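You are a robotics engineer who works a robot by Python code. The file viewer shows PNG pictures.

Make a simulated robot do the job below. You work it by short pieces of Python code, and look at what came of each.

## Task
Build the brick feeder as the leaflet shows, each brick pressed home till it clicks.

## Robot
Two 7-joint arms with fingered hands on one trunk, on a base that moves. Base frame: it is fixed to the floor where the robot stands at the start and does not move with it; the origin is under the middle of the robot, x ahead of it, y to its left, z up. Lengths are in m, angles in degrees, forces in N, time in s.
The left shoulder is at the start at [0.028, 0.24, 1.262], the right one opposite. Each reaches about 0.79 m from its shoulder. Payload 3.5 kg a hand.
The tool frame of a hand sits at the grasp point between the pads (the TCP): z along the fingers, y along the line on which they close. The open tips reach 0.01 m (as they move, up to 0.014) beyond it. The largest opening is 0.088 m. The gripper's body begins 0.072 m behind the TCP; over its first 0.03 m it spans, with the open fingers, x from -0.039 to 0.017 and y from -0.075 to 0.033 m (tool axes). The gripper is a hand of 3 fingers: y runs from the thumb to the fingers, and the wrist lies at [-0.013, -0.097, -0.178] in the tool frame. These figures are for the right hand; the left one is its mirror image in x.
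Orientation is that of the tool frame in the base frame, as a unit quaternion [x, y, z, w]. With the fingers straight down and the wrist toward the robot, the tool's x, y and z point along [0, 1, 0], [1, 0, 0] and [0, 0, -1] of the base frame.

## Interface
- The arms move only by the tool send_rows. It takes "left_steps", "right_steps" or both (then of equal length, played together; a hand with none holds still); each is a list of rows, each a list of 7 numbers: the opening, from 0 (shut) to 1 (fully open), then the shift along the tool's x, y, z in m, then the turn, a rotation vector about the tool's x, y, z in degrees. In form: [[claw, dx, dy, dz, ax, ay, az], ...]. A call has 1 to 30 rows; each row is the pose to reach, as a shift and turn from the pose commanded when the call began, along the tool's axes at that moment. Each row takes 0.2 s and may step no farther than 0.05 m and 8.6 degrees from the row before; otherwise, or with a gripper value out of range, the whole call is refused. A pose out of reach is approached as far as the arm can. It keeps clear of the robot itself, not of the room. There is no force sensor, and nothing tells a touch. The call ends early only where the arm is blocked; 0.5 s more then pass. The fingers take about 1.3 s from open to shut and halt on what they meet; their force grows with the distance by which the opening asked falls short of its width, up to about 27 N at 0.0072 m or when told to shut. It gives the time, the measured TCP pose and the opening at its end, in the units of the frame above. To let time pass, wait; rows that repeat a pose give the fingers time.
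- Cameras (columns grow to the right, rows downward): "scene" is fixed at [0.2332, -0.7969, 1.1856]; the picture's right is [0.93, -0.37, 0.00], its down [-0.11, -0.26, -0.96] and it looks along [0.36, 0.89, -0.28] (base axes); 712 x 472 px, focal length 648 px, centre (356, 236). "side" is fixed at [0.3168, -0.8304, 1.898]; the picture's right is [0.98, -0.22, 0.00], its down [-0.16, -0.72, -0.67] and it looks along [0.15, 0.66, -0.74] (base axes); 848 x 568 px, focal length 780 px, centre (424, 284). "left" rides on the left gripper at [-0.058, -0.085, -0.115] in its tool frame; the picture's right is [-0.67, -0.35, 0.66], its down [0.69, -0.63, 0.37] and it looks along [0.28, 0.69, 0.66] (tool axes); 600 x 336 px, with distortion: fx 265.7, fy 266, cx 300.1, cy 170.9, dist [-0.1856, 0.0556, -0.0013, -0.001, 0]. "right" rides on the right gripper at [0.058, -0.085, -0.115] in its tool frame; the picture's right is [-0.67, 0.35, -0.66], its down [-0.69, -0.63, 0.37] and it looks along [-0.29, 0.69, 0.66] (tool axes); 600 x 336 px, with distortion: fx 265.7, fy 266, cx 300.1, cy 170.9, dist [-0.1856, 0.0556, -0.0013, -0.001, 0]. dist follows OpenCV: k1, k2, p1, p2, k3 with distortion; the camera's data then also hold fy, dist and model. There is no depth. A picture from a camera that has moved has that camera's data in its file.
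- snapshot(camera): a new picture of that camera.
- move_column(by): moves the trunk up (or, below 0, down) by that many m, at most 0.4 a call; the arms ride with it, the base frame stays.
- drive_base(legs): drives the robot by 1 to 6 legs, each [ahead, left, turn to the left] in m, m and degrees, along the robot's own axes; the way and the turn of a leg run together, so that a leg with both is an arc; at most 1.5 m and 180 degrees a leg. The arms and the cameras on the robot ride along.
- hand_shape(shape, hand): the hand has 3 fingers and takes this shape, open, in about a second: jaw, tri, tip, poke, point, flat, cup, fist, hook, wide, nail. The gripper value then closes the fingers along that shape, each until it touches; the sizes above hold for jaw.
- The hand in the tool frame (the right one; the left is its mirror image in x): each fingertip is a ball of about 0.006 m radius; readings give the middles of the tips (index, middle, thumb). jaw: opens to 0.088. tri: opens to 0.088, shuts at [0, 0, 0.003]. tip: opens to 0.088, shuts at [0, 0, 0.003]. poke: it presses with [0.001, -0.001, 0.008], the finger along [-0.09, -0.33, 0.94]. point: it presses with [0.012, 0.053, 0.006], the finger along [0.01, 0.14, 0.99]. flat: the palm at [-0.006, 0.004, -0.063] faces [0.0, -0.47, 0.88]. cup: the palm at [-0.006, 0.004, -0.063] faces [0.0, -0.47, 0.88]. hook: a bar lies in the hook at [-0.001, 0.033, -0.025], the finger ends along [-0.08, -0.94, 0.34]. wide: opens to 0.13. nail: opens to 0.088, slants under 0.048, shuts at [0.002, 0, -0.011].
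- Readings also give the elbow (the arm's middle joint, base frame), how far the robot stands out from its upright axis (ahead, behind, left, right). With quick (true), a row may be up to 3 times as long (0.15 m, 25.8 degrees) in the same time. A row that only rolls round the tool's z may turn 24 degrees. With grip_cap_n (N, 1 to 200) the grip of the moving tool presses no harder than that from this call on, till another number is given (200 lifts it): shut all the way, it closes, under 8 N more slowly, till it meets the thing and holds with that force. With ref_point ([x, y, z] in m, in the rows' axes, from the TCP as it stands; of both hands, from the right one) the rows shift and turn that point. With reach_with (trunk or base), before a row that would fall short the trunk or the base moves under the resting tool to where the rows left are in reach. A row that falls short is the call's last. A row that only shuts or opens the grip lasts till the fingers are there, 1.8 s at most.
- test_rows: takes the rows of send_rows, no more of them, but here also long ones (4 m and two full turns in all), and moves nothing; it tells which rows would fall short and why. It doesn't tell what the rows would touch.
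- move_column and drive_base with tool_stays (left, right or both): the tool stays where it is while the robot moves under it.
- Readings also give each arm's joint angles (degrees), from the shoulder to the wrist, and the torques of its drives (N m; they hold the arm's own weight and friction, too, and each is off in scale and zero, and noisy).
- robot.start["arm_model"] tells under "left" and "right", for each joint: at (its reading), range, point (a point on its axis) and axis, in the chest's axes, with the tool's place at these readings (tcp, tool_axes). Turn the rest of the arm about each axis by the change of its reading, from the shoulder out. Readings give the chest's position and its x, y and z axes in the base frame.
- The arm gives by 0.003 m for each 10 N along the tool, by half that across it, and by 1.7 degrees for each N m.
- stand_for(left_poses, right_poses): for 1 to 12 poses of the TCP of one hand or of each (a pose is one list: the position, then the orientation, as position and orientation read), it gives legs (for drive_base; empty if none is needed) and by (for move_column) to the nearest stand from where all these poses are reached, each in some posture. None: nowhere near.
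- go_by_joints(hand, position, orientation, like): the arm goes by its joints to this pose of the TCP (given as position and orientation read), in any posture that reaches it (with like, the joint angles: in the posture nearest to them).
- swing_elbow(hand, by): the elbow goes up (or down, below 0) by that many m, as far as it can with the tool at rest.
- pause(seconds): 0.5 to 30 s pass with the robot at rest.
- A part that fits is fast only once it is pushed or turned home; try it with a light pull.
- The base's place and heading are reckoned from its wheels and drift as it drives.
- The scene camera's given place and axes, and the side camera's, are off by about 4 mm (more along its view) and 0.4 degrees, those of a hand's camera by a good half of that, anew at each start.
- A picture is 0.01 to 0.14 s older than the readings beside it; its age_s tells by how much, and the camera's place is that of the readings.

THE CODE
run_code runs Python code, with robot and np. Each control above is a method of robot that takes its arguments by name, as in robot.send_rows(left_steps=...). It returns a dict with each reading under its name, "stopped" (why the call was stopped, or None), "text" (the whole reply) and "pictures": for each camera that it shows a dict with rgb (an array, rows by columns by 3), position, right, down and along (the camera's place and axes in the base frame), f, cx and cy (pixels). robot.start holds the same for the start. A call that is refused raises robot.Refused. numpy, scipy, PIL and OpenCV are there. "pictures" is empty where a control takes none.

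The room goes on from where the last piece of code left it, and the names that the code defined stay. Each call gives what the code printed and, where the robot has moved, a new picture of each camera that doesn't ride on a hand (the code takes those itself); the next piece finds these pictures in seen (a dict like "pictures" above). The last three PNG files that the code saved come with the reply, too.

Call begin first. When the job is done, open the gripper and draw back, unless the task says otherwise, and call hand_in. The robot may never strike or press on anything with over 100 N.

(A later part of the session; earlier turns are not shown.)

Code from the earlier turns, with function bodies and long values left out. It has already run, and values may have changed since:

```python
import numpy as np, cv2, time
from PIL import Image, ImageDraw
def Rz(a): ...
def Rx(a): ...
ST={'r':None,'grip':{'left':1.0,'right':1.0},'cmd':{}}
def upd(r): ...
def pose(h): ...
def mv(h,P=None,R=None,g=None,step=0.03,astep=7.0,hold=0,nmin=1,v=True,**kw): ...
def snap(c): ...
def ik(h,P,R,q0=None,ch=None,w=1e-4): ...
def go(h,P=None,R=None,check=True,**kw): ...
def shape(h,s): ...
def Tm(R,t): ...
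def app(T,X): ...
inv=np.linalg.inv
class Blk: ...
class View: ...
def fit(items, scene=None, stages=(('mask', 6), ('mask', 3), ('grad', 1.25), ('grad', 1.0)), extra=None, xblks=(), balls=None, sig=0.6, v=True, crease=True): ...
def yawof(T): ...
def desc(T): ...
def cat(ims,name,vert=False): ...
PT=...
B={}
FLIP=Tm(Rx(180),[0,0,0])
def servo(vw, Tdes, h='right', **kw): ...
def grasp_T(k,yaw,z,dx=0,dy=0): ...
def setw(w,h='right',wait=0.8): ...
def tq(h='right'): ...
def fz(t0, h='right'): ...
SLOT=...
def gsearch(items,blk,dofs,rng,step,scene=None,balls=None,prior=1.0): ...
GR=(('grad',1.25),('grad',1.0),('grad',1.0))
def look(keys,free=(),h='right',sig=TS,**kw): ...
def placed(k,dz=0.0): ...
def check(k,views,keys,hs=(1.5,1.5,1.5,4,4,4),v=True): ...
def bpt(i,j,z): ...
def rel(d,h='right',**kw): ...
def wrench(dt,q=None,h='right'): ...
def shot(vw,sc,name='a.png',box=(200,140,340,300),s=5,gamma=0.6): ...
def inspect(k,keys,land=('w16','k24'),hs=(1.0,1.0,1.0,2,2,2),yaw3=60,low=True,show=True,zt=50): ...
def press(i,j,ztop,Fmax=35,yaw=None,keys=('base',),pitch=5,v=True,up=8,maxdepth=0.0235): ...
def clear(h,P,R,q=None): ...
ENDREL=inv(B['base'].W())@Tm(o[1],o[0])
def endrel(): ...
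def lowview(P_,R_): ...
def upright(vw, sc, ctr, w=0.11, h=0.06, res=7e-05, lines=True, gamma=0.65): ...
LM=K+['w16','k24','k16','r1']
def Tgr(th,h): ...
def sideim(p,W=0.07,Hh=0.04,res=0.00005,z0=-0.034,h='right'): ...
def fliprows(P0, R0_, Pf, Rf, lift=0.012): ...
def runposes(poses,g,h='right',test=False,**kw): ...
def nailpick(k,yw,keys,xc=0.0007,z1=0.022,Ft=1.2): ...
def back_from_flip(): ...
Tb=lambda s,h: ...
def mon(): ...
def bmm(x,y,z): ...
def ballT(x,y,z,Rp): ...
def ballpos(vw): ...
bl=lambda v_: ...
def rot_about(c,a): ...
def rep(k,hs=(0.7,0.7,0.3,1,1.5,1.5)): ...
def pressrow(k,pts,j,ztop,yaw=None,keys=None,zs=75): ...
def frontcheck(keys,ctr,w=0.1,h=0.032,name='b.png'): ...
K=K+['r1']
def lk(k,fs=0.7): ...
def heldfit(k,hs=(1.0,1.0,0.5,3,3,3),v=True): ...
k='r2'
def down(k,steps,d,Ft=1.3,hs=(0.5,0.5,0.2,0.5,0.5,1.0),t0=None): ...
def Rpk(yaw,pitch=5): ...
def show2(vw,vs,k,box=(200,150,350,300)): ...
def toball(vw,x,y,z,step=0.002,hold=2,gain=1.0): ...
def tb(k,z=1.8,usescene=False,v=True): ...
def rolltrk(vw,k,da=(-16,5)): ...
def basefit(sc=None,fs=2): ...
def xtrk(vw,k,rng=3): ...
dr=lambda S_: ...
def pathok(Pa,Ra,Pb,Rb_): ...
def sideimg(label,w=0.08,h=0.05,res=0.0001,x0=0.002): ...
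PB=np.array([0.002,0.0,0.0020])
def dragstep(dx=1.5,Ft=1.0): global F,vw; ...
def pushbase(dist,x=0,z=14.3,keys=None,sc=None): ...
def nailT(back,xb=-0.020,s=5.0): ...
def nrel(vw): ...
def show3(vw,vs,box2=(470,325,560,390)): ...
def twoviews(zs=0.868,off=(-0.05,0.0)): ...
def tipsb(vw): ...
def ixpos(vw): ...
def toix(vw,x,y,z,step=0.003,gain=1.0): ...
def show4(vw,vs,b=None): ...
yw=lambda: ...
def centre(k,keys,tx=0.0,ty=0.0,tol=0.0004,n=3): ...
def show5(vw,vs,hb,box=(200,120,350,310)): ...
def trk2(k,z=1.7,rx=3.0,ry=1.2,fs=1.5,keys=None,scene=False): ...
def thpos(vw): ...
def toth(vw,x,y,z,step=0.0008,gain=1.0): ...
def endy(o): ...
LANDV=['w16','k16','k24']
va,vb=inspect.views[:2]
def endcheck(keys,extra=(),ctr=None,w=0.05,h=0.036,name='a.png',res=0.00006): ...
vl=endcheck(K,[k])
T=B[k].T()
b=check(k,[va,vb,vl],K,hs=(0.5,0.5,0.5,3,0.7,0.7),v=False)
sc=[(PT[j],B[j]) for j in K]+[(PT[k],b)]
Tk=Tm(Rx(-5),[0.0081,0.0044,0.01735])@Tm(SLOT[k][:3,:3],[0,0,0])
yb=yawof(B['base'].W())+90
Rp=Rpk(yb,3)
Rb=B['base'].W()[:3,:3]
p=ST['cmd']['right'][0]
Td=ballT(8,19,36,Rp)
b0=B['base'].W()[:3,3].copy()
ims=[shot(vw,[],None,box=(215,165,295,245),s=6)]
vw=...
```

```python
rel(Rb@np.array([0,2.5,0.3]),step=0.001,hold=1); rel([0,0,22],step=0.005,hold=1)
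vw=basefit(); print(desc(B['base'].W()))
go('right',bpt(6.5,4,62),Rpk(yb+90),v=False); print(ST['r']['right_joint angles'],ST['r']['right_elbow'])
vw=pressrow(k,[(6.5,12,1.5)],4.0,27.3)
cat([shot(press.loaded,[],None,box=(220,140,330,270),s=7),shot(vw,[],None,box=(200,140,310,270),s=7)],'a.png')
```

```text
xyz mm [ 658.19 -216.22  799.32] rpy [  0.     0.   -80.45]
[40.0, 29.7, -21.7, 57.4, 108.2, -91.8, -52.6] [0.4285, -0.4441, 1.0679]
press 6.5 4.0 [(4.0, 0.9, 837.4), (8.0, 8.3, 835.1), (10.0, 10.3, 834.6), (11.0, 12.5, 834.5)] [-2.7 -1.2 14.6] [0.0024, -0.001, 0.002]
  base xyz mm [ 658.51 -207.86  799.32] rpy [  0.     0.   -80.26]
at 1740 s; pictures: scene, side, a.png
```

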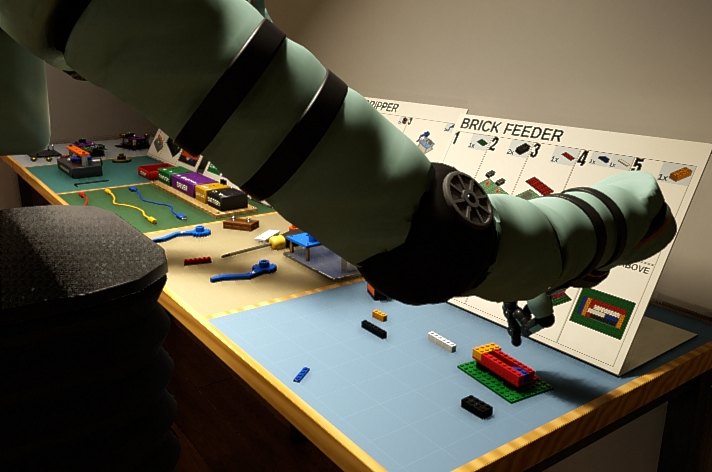

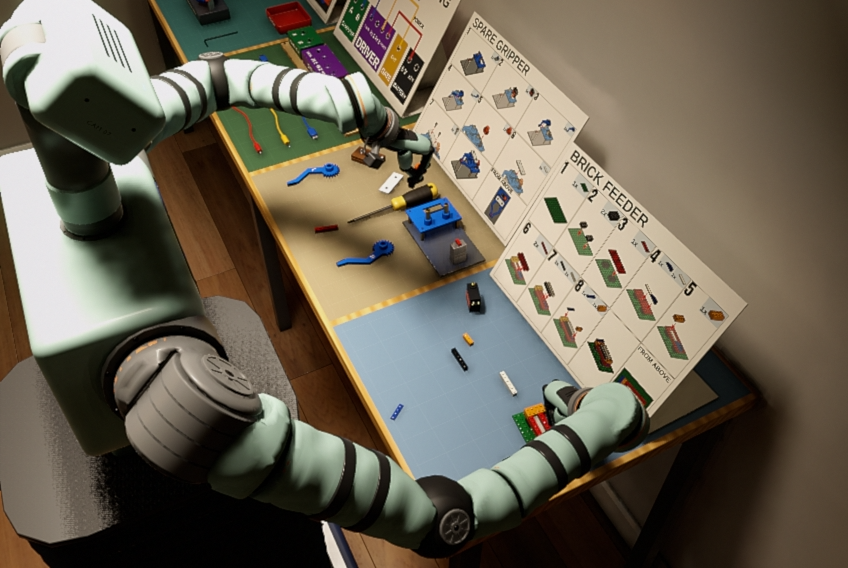

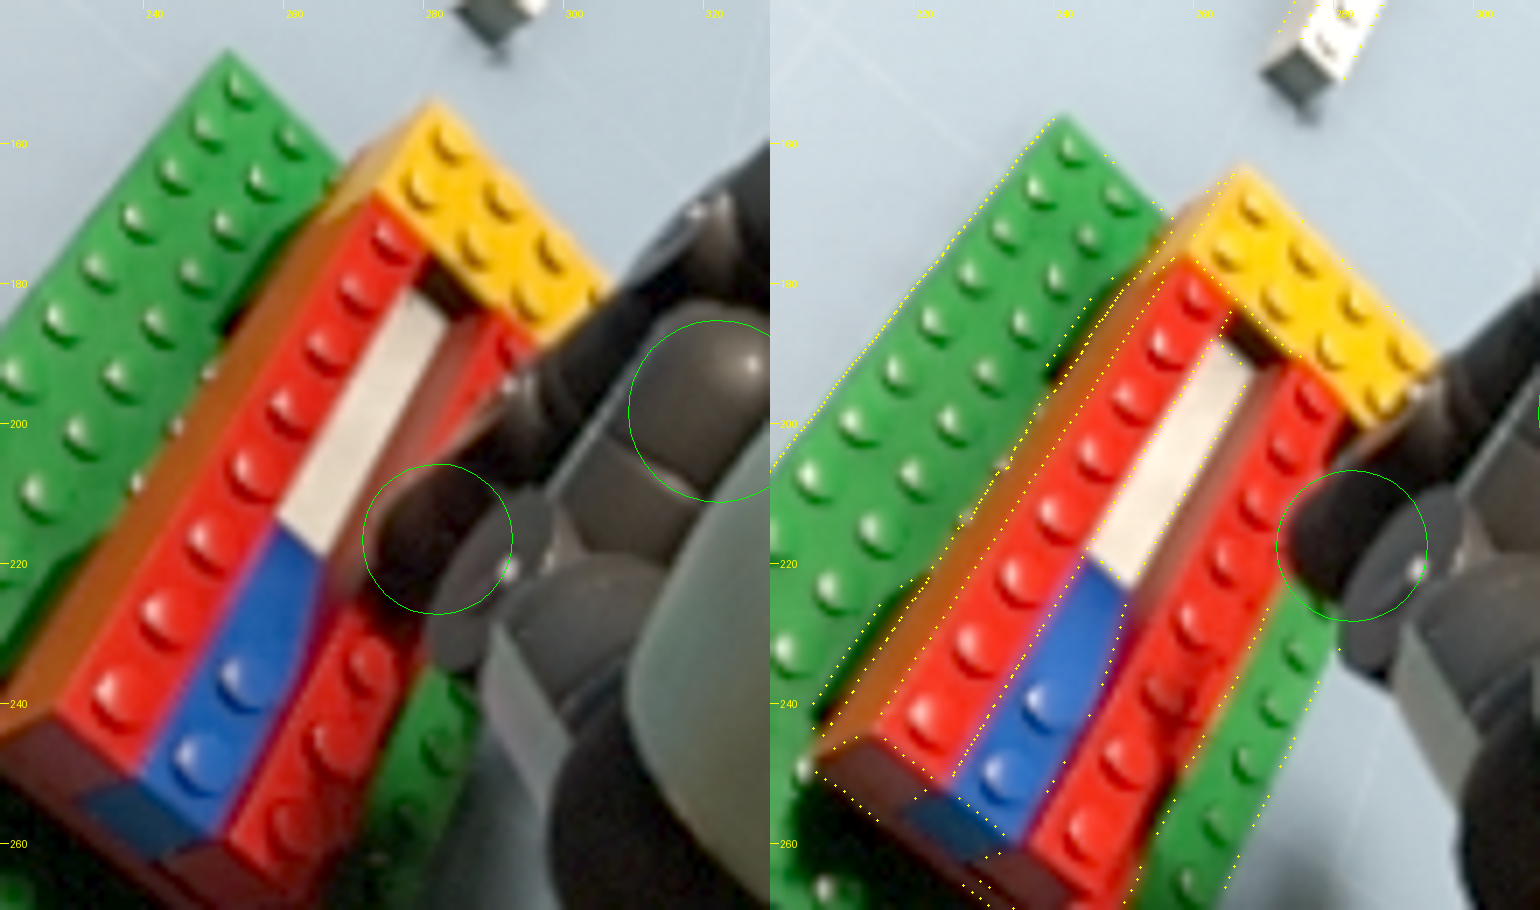

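```python
def press2(x,y,ztop,Fmax=30,yaw=None,keys=None,pitch=5,c=0.8,v=True,sc=None):
    keys=keys or K; yaw=yawof(B['base'].W())+180 if yaw is None else yaw
    Rp=Rpk(yaw,pitch); Td=ballT(x,y,ztop+6.6+7,Rp)
    p=ST['cmd']['right'][0]
    if p[2]<Td[2,3]: go('right',[p[0],p[1],Td[2,3]],step=0.01,v=False)
    go('right',Td[:3,3],Rp,step=0.015,hold=2,v=False)
    vw=look(keys+LANDV,free=['base'],fs=1,v=False,scene=sc); toball(vw,x,y,ztop+6.6+3.5)
    vw=look(keys+LANDV,v=False,scene=sc); toball(vw,x,y,ztop+6.6+1.5)
    t0=tq(); vw=look(keys+LANDV,v=False,scene=sc); bp0=ballpos(vw); b0=B['base'].W()[:3,3].copy()
    for n in range(8):
        r=rel([0,0,-0.8],hold=1); F=fz(t0)
        if F>1.3: break
    def tip(): P,R=pose('right'); return (P+R@PB)*1000
    T0=tip(); P0=ST['cmd']['right'][0].copy(); u=Rz(yaw)@np.array([1,0,0.]); w=Rz(yaw)@np.array([0,1,0.]); ff=-(c*u+0.1*w)
    log=[]; path=[P0.copy()]
    while F<Fmax-1.0:
        gap=(pose('right')[0][2]-ST['cmd']['right'][0][2])*1000
        dz=float(min(np.clip((Fmax-F)/1.9,1.0,3.0),21.5-gap))
        if dz<0.5: break
        e=tip()-T0; e[2]=0
        r=rel(ff*dz-np.clip(e*0.6,-1,1)+[0,0,-dz],step=0.0012,hold=1); F=fz(t0); e=tip()-T0; path.append(ST['cmd']['right'][0].copy())
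        log.append((round(F,1),round(float(e@u),1),round(float(e@w),1),round(float(e[2]),1)))
        tp=r['right_fingertips'][0]
        if r['stopped'] or tp[2]<-0.003 or abs(tp[1])>0.006: break
    press2.loaded=View(snap('right'),sig=(2,2,2,.3,.3,.3))
    if v: print('press',np.round(bp0,1),log,np.round(wrench(tq()-t0),1),r['right_fingertips'][0])
    for Pn in path[-2::-1]: mv('right',Pn,step=0.0012,hold=0,v=False)
    rel([0,0,2],step=0.001,hold=1); rel([0,0,10],step=0.005,hold=2)
    vw=look(keys+LANDV,free=['base'],fs=3,v=False,scene=sc); print('  base',desc(B['base'].W()),np.round((B['base'].W()[:3,3]-b0)[:2]*1000,1))
    return vw
placed(k,1.5); b=inspect(k,K,hs=(0.5,0.5,0.5,3,0.7,0.7),low=False,yaw3=75)
```

```text
r2 offs [-0.18  0.5   1.77  1.99 -0.1   0.24] sd [0.17 0.27 0.29 1.22 0.49 0.3 ]
base xyz mm [ 659.58 -210.2   799.32] rpy [  0.     0.   -80.22]
at 1746 s; pictures: scene, side, a.png
```

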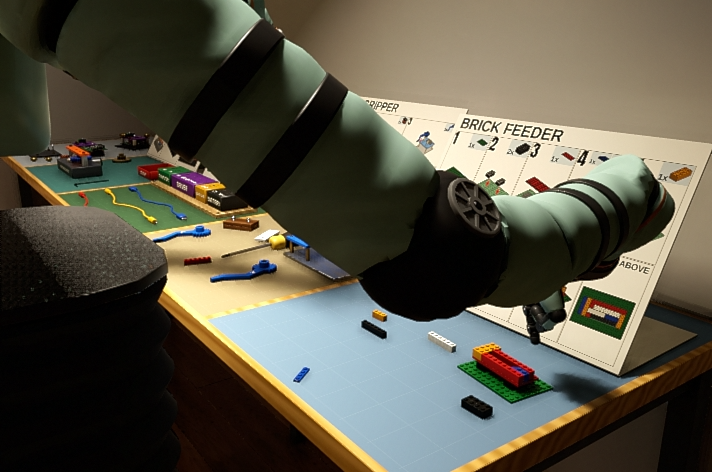

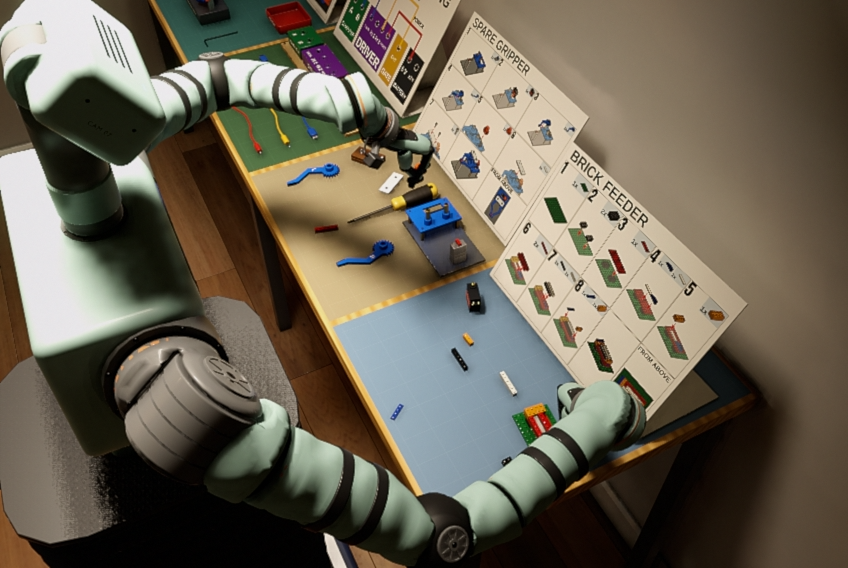

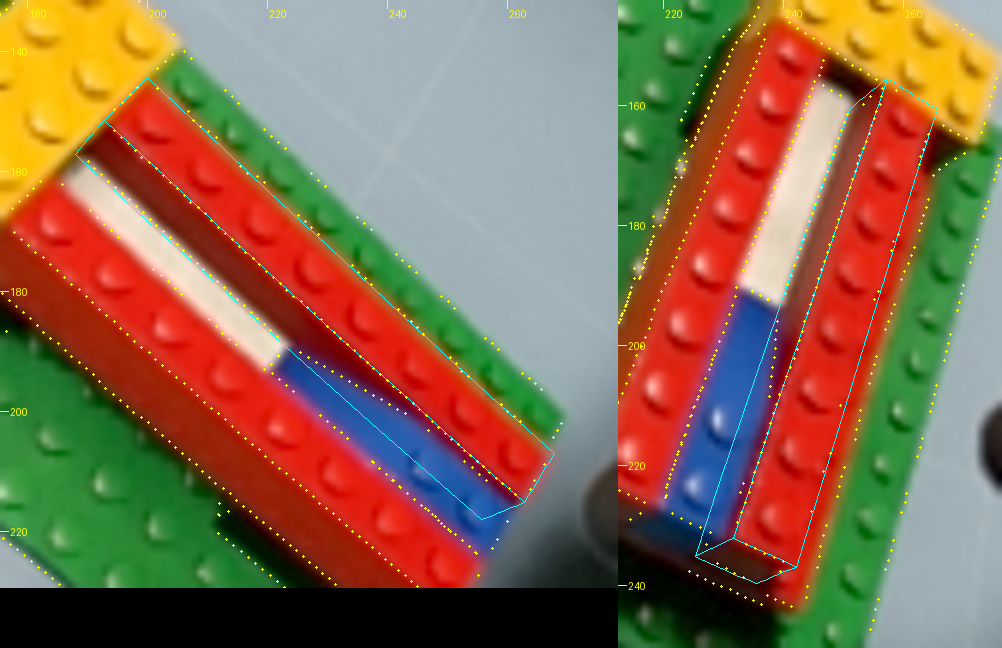

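```python
LANDV=['w16','k16','k24']; sc=[(PT[k],B[k])]
vw=press2(29,4.0,27.3+1.4,Fmax=28,sc=sc)
cat([shot(press2.loaded,[],None,box=(220,120,330,250),s=7),shot(vw,[],None,box=(200,120,310,250),s=7)],'a.png')
```

```text
press [28.7  4.2 37.3] [(10.8, -0.9, -0.6, -0.2), (16.8, -1.4, -1.1, 0.6), (22.4, -1.2, -0.9, -2.0), (31.6, -3.5, -0.6, -0.7)] [-4.4  5.1 28.7] [0.0001, 0.0039, 0.0027]
  base xyz mm [ 658.89 -208.15  799.32] rpy [  0.     0.   -80.26] [-0.5  1.7]
at 1763 s; pictures: scene, side, a.png
```

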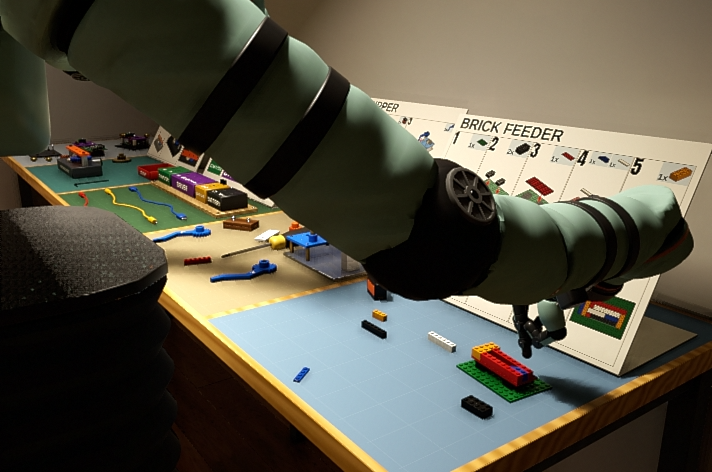

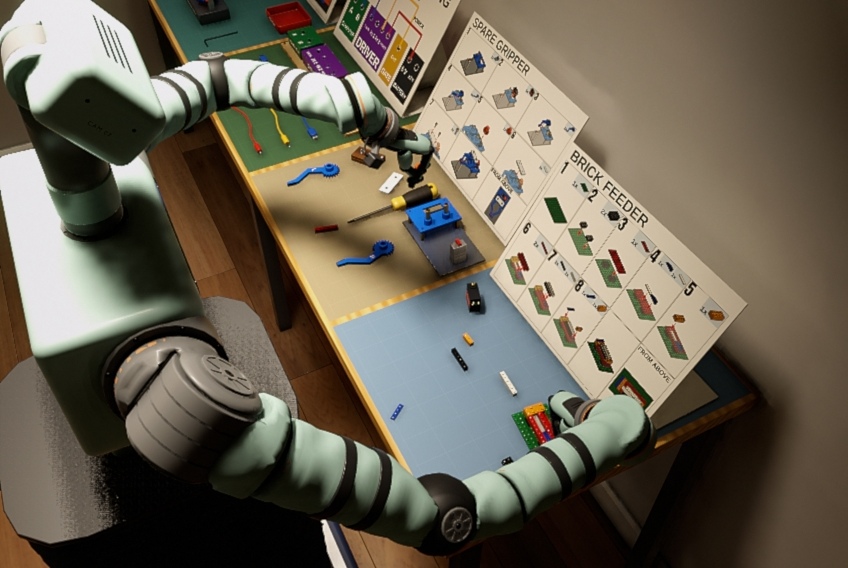

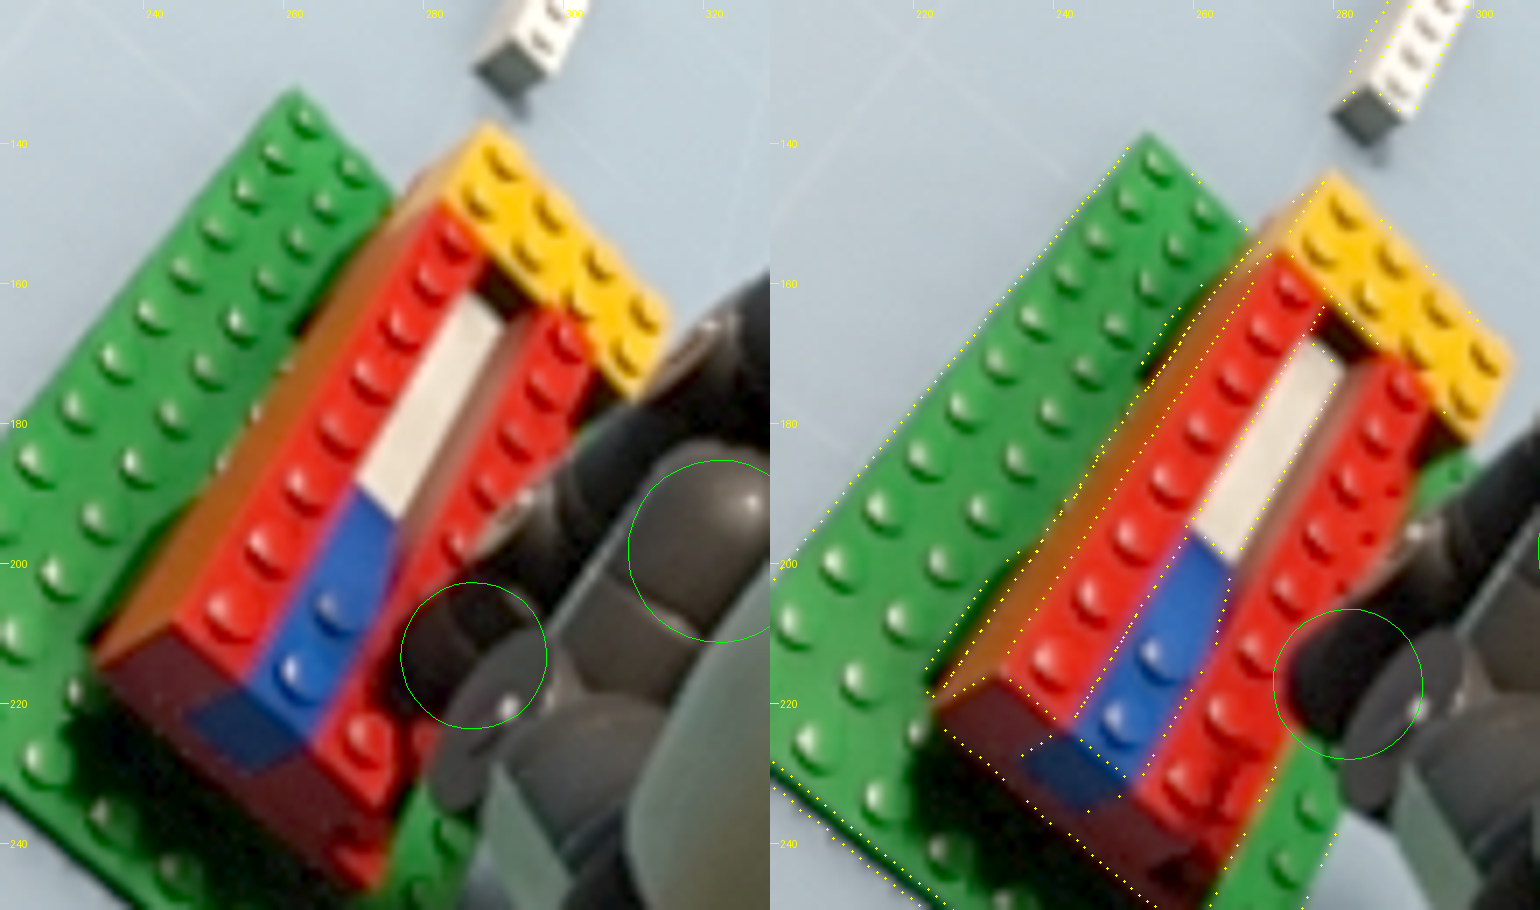

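```python
import re
def press2(x,y,ztop,Fmax=30,yaw=None,keys=None,pitch=5,c=0.62,v=True,sc=None,kz=2.6):
    keys=keys or K; yaw=yawof(B['base'].W())+180 if yaw is None else yaw
    Rp=Rpk(yaw,pitch); Td=ballT(x,y,ztop+6.6+7,Rp)
    p=ST['cmd']['right'][0]
    if p[2]<Td[2,3]: go('right',[p[0],p[1],Td[2,3]],step=0.01,v=False)
    go('right',Td[:3,3],Rp,step=0.015,hold=2,v=False)
    vw=look(keys+LANDV,free=['base'],fs=1,v=False,scene=sc); toball(vw,x,y,ztop+6.6+3.5)
    vw=look(keys+LANDV,v=False,scene=sc); toball(vw,x,y,ztop+6.6+1.5)
    t0=tq(); vw=look(keys+LANDV,v=False,scene=sc); bp0=ballpos(vw); b0=B['base'].W()[:3,3].copy()
    for n in range(8):
        r=rel([0,0,-0.8],hold=1); F=fz(t0)
        if F>1.3: break
    def tip(): P,R=pose('right'); return (P+R@PB)*1000
    T0=tip(); P0=ST['cmd']['right'][0].copy(); u=Rz(yaw)@np.array([1,0,0.]); w=Rz(yaw)@np.array([0,1,0.]); ff=-(c*u+0.05*w)
    log=[round(F,1)]; path=[P0.copy()]
    while F<Fmax-1.5:
        gap=(pose('right')[0][2]-ST['cmd']['right'][0][2])*1000
        dz=float(min(np.clip((Fmax-F)/kz,0.8,2.5),21.5-gap))
        if dz<0.5: break
        e=tip()-T0; e[2]=0
        r=rel(ff*dz-np.clip(e*0.5,-1,1)+[0,0,-dz],step=0.0012,hold=1); F=fz(t0); e=tip()-T0; path.append(ST['cmd']['right'][0].copy())
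        log.append((round(F,1),round(float(e@u),1),round(float(e@w),1),round(float(e[2]),1)))
        tp=r['right_fingertips'][0]
        if r['stopped'] or tp[2]<-0.003 or abs(tp[1])>0.0065: break
    press2.loaded=View(snap('right'),sig=(2,2,2,.3,.3,.3))
    if v: print('press',np.round(bp0,1),log,np.round(wrench(tq()-t0),1),r['right_fingertips'][0])
    for Pn in path[-2::-1]: mv('right',Pn,step=0.0012,hold=0,v=False)
    rel([0,0,2],step=0.001,hold=1); rel([0,0,10],step=0.005,hold=2)
    vw=look(keys+LANDV,free=['base'],fs=3,v=False,scene=sc); print('  base',desc(B['base'].W()),np.round((B['base'].W()[:3,3]-b0)[:2]*1000,1))
    return vw
placed(k,0.6); sc=[(PT[k],B[k])]
vw=press2(-11,4.0,27.3+1.2,Fmax=33,sc=sc); i1=shot(press2.loaded,[],None,box=(200,160,310,290),s=6)
vw=press2(11,4.0,27.3+0.3,Fmax=33,sc=sc)
cat([i1,shot(press2.loaded,[],None,box=(220,140,330,270),s=6),shot(vw,[],None,box=(200,140,310,270),s=6)],'a.png')
```

```text
press [-10.6   3.9  36.4] [1.9, (4.3, -1.2, -0.8, -1.6), (9.9, -1.7, -0.9, -1.5), (16.2, -1.3, 1.1, -3.0), (21.9, -0.8, -1.3, -2.6), (27.3, -0.7, 0.5, -4.0), (32.9, -2.0, -0.5, -2.8)] [-5.2  6.2 29. ] [0.0018, 0.0018, 0.0035]
  base xyz mm [ 659.9  -207.71  799.32] rpy [  0.     0.   -80.14] [0.7 1.2]
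press [11.4  4.  35.6] [2.3, (5.8, -0.8, -1.0, 1.3), (12.1, -2.0, -1.0, -0.2), (18.1, -1.8, -0.8, -0.0), (25.0, -2.1, -0.9, -0.5), (30.0, -1.8, -0.7, -0.1), (32.8, -2.1, -0.7, -0.1)] [ 0.4  1.1 31.6] [0.0019, 0.0001, 0.0031]
  base xyz mm [ 659.59 -209.52  799.32] rpy [  0.     0.   -80.63] [-0.  -1.6]
at 1800 s; pictures: scene, side, a.png
```

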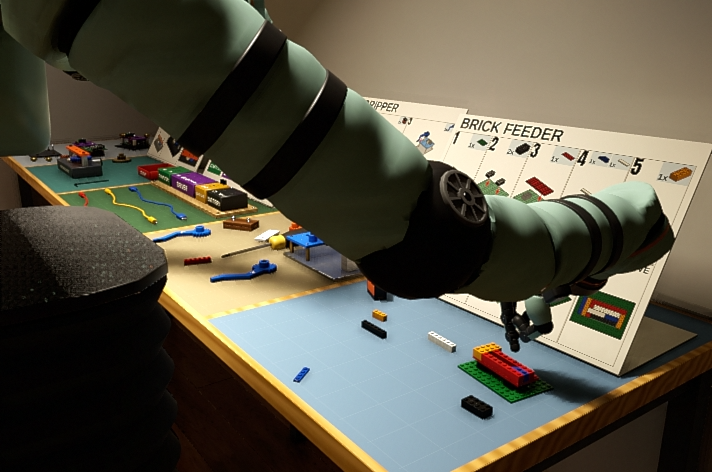

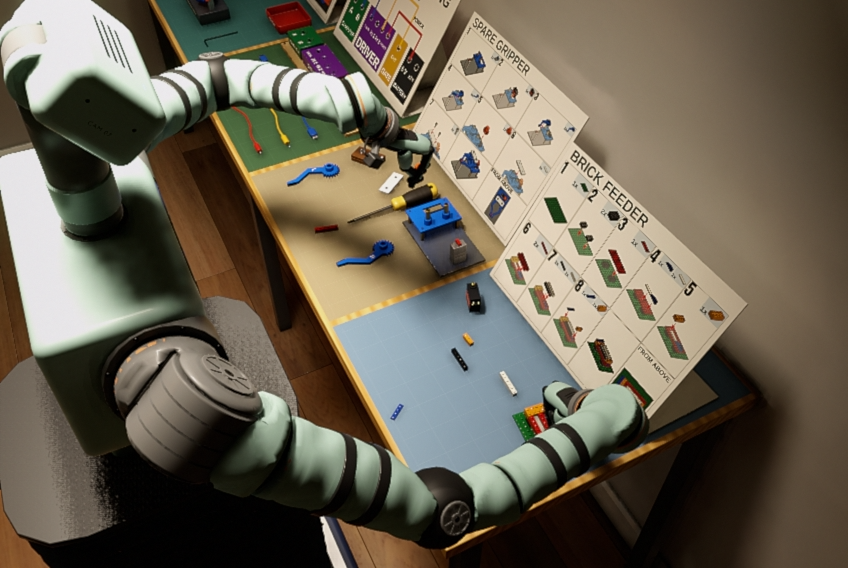

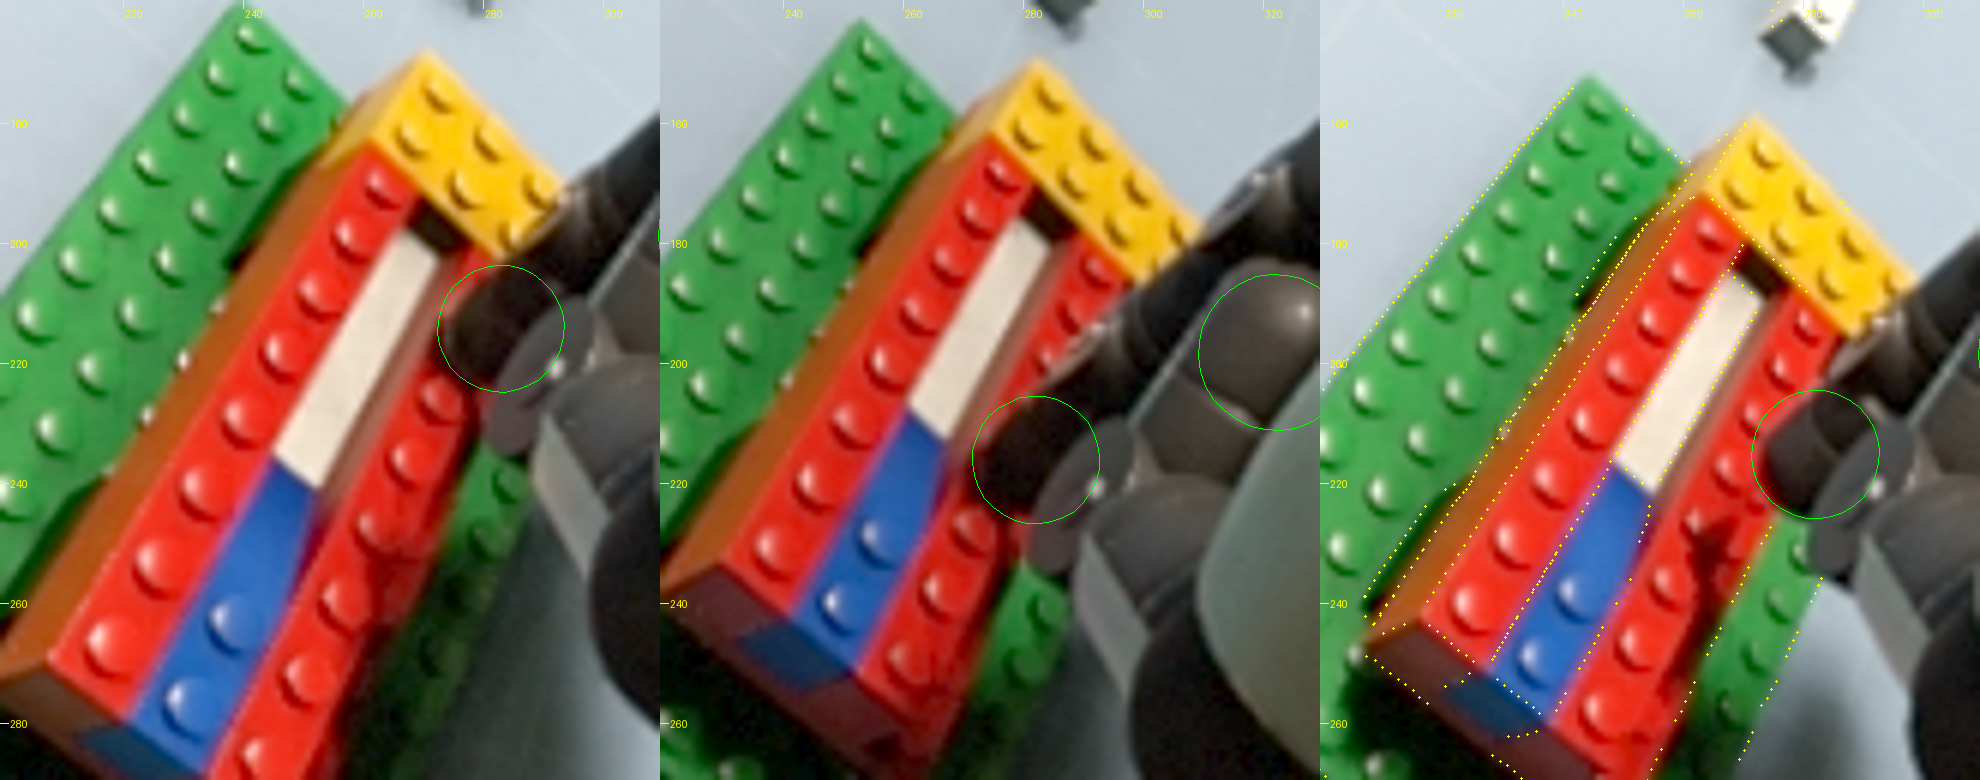

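```python
placed(k,0.0); b=inspect(k,K,hs=(0.5,0.5,0.7,2,0.7,0.7),low=True,yaw3=75,show=False)
vl=endcheck(K,[k],name='a.png')
b=check(k,inspect.views+[vl],K,hs=(0.5,0.5,0.7,2,0.7,0.7),v=False)
v3=inspect.views[2]; sc=[(PT[j],B[j]) for j in K+[k]]
cat([upright(v3,sc,bmm(0,0,22),w=0.1,h=0.032,res=0.00006),upright(v3,sc,bmm(0,0,22),w=0.1,h=0.032,res=0.00006,lines=False)],'b.png',vert=True)
```

```text
r2 offs [-0.25 -0.69  0.68 -0.43  0.51  0.25] sd [0.16 0.22 0.1  1.08 0.3  0.24]
base xyz mm [ 660.02 -209.91  799.32] rpy [  0.     0.   -80.58]
r2 offs [-0.23 -0.54  0.64  0.09  0.75  0.43] sd [0.15 0.18 0.11 0.97 0.25 0.21]
at 1817 s; pictures: scene, side, a.png, b.png
```

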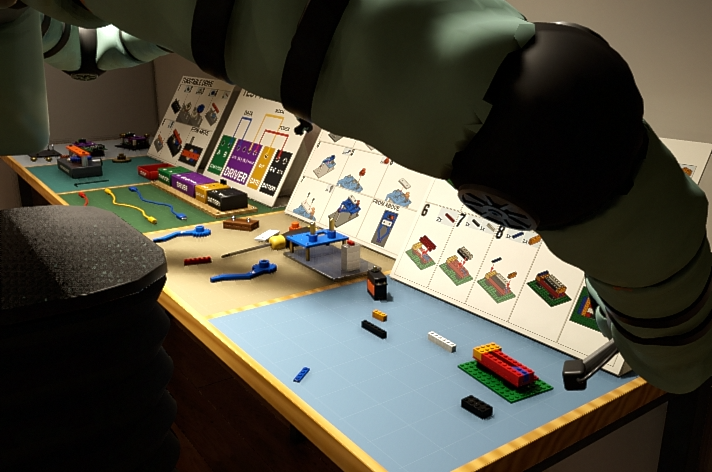

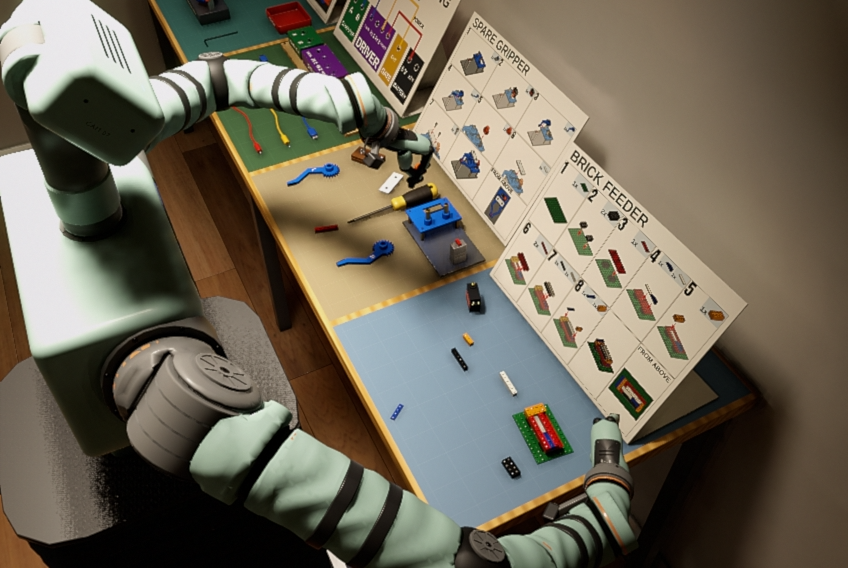

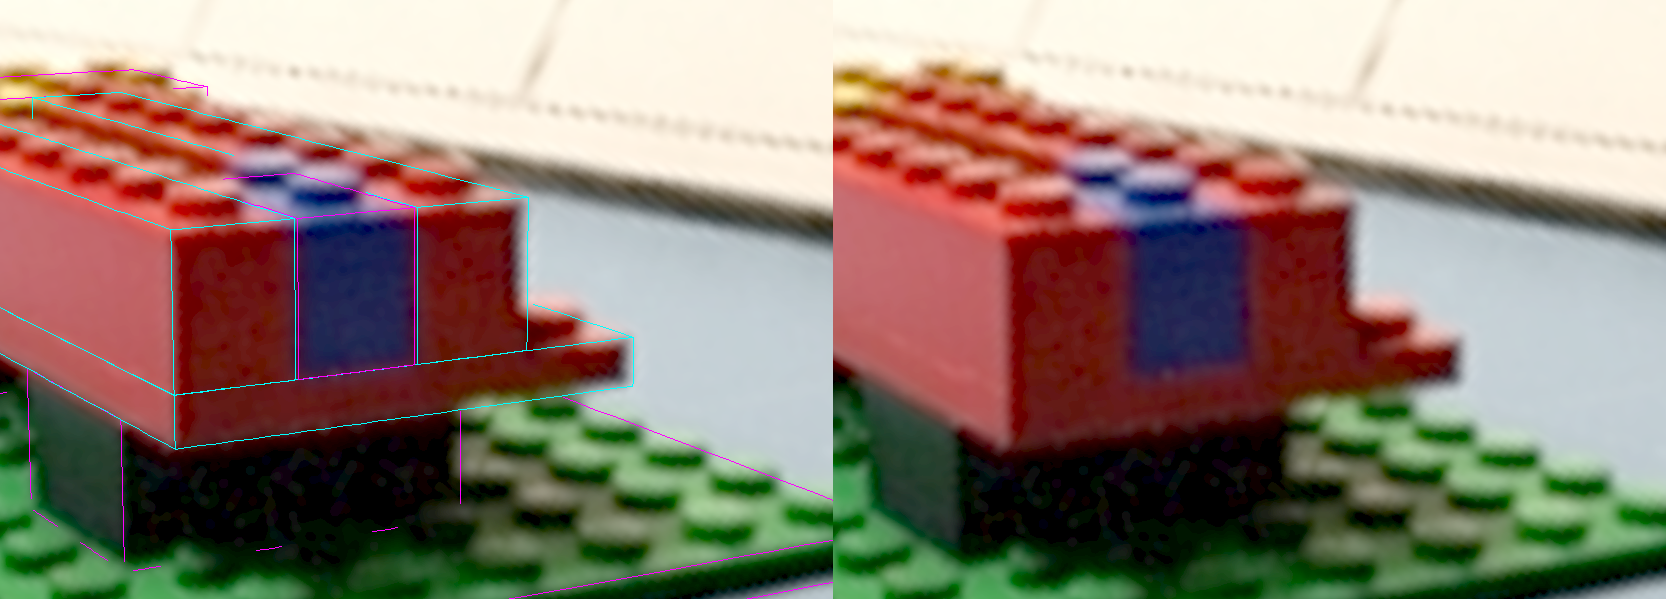

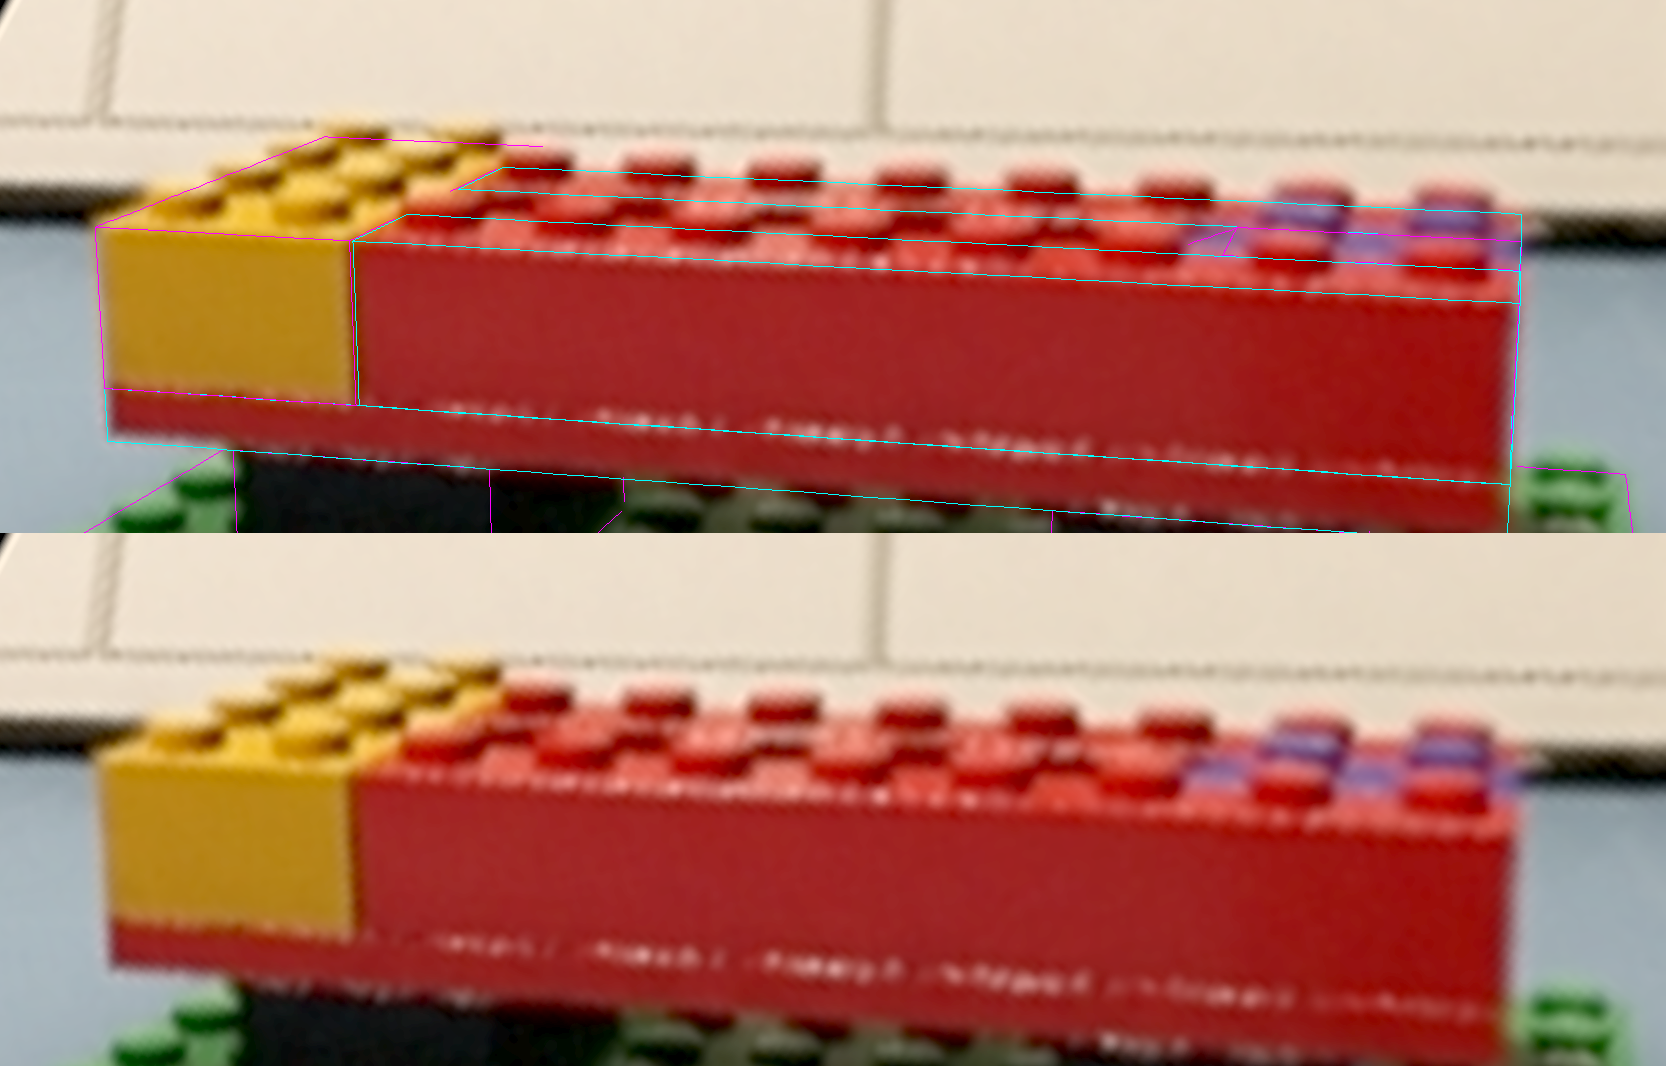

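```python
def studview(vw,studs,ctr,w=0.1,h=0.016,res=0.00005,gamma=0.65):
    im=upright(vw,[],ctr,w=w,h=h,res=res,lines=False,gamma=gamma); dr=ImageDraw.Draw(im)
    q=vw.pic(); d=ctr-q['position']; D_=np.linalg.norm(d); d/=D_; U=np.cross(d,[0,0,1.]); U/=np.linalg.norm(U); Vv=np.cross(d,U); O=ctr-U*w/2-Vv*h/2
    def f(X):
        r=X-q['position']; Y=q['position']+r*(D_/(r@d))[:,None]-O; return [(a,b) for a,b in zip(Y@U/res,Y@Vv/res)]
    an=np.linspace(0,2*np.pi,33)
    for (i,j,z) in studs:
        c=np.array([(i+0.5-6)*8,(j+0.5-4)*8,z+1.7]); X=app(B['base'].W(),(c+np.c_[2.4*np.cos(an),2.4*np.sin(an),0*an])*1e-3); dr.line(f(X),fill=(0,255,0),width=1)
    return im
studs=[(i,4,25.6) for i in range(1,11)]+[(i,2,25.6) for i in range(1,11)]+[(2,5,25.6),(1,5,25.6)]
cat([studview(v3,studs,bmm(0,0,27)),studview(v3,[],bmm(0,0,27)),studview(vl,studs,bmm(0,0,27),w=0.075,h=0.02,res=0.00004)],'a.png',vert=True)
```

```text
at 1817 s; pictures: a.png
```

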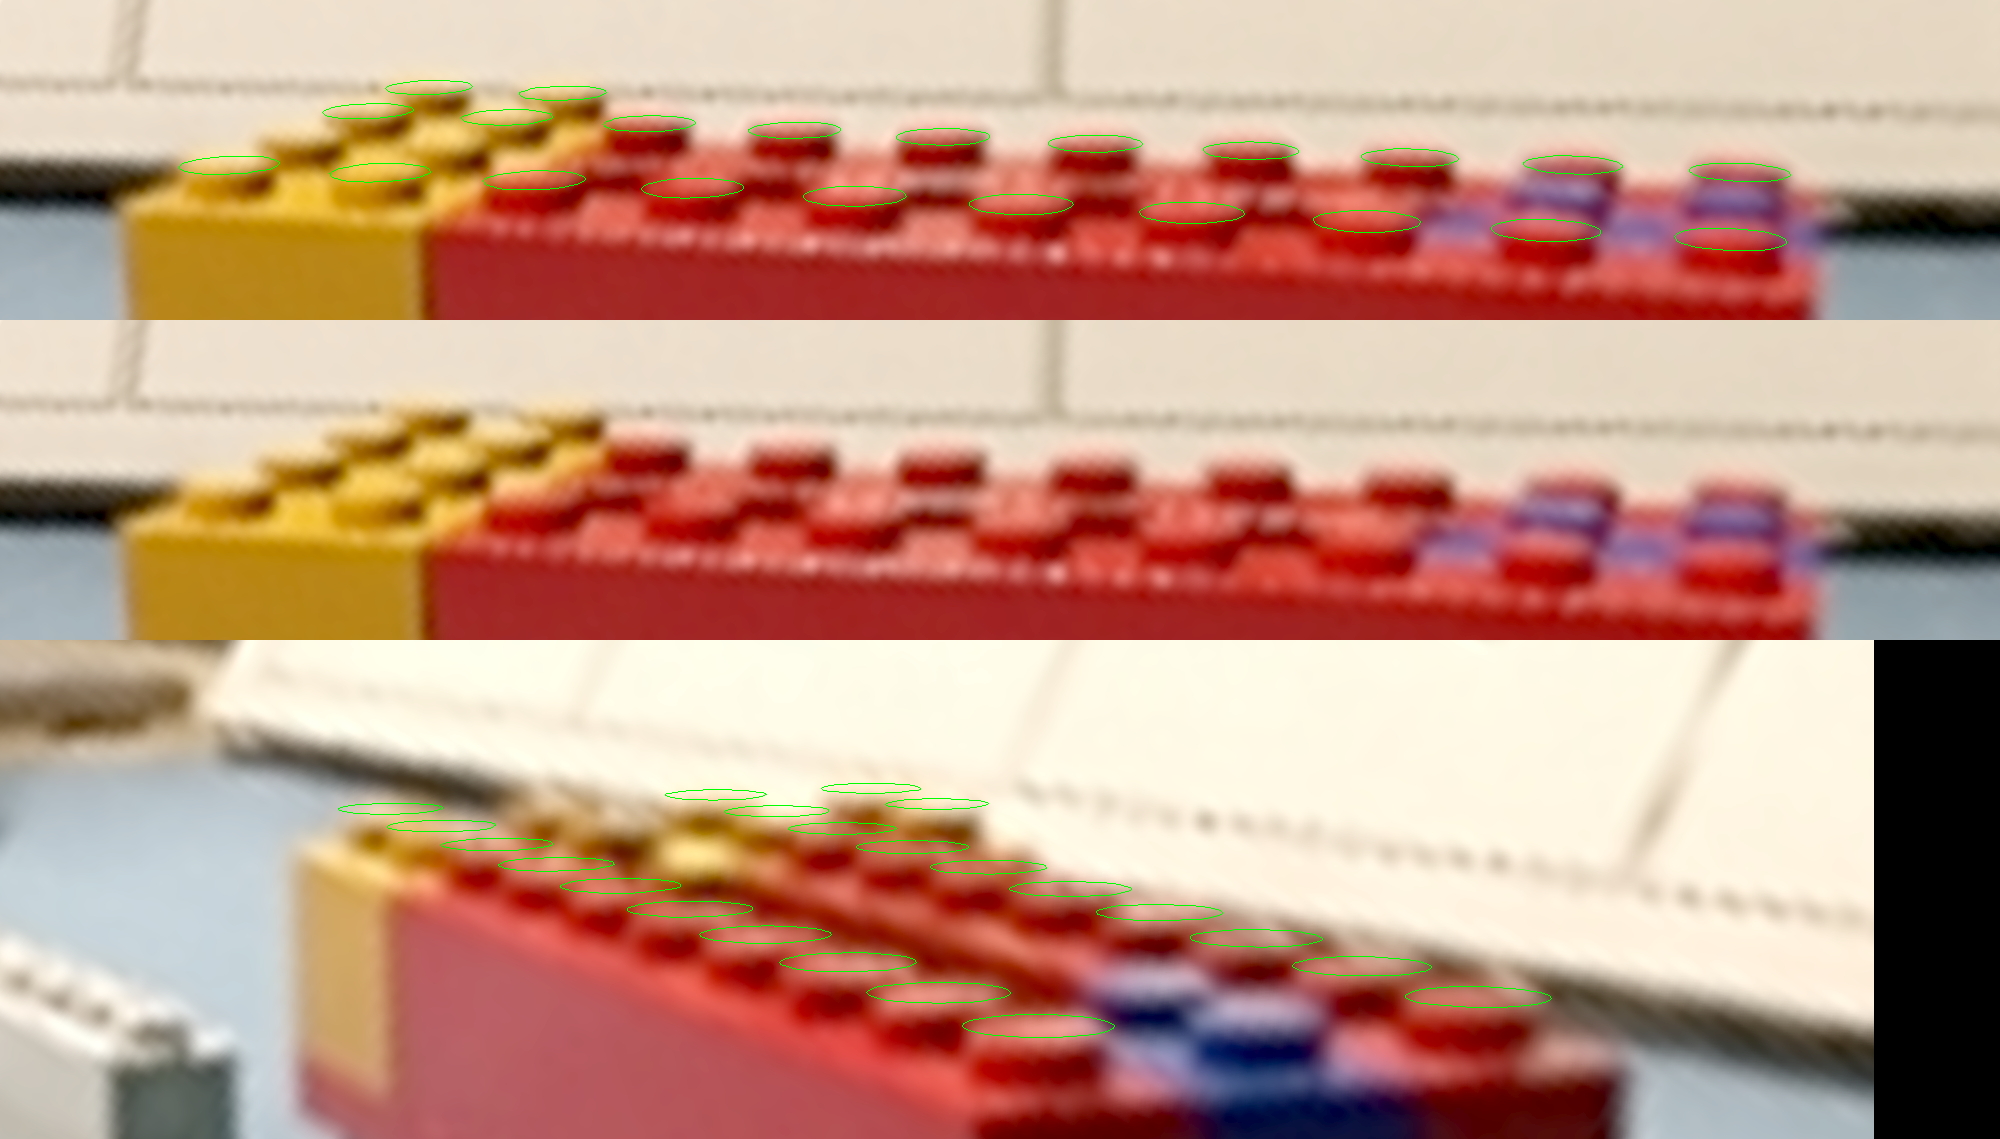

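```python
K=K+['r2']; placed('r2',0.0)
k='w16'; LAND=['k24','k16']; LANDV=['k16','k24','o13']
if 'w16' in LM: LM.remove('w16')
p=ST['cmd']['right'][0]; go('right',[p[0]-0.02,p[1],0.90],v=False)
yw=lambda: yawof(B[k].W())+180
Tg=grasp_T(k,yw(),0.075); q,e=ik('right',Tg[:3,3]-[0,0,0.065],Tg[:3,:3]); print(np.round(q),e,clear('right',Tg[:3,3]-[0,0,0.065],Tg[:3,:3],q))
go('right',Tg[:3,3]+[0,0,0.02],Tg[:3,:3],v=False); shape('right','tip'); upd(robot.pause(seconds=0.8)); setw(0.056)
KL=K+['k16','o13',k]
go('right',Tg[:3,3]-[0,0,0.04],Tg[:3,:3],step=0.012,hold=2,v=False); vw=look(KL,free=[k],fs=1.5); print(ST['r']['right_joint angles'])
servo(vw,grasp_T(k,yw(),0.020),step=0.005,hold=2,v=False); vw=look(KL,free=[k],fs=0.7,v=False); print(desc(inv(vw.tool.W())@B[k].W()@FLIP))
shot(vw,[(PT[k],B[k])],'a.png',box=(200,130,350,300),s=5,gamma=0.9)
```

```text
[  78.   21. -127.   44.   -7.   45.   63.] 1.829498195998677e-07 [-0.0047  0.0825  0.0111]
grip right 0.0581 [[0.0003, 0.0342, 0.0043], [-0.0083, -0.0037, -0.0401], [0.0, -0.0344, 0.0028]] None
0.0581 [[0.0003, 0.0342, 0.0043], [-0.0083, -0.0037, -0.0401], [0.0, -0.0344, 0.0028]]
ri758/base n=240 mad=0.05 mean=-0.00; ri758/k1 n=6 mad=0.12 mean=+0.12; ri758/rp n=45 mad=0.29 mean=+0.17; ri758/o24 n=44 mad=0.11 mean=-0.11; ri758/k16 n=61 mad=0.10 mean=+0.03; ri758/o13 n=34 mad=0.10 mean=-0.04; ri758/w16 n=94 mad=0.08 mean=-0.06
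tool xyz mm [ 628.83 -110.69  834.75] rpy [ 179.81   -0.15 -166.52] corr [-0.07 -1.19 -0.05  0.17  0.08  0.04]
w16 world xyz mm [ 629.56 -108.03  799.32] rpy [  0.    0.  -76.4] | in tool xyz mm [-1.42  2.3  35.44] rpy [  0.15   0.19 -90.12]
[82.9, 24.7, -128.7, 53.4, -4.2, 41.4, 64.1]
xyz mm [ 0.03 -0.07 19.3 ] rpy [  0.14   0.18 -90.14]
at 1828 s; pictures: scene, side, a.png
```

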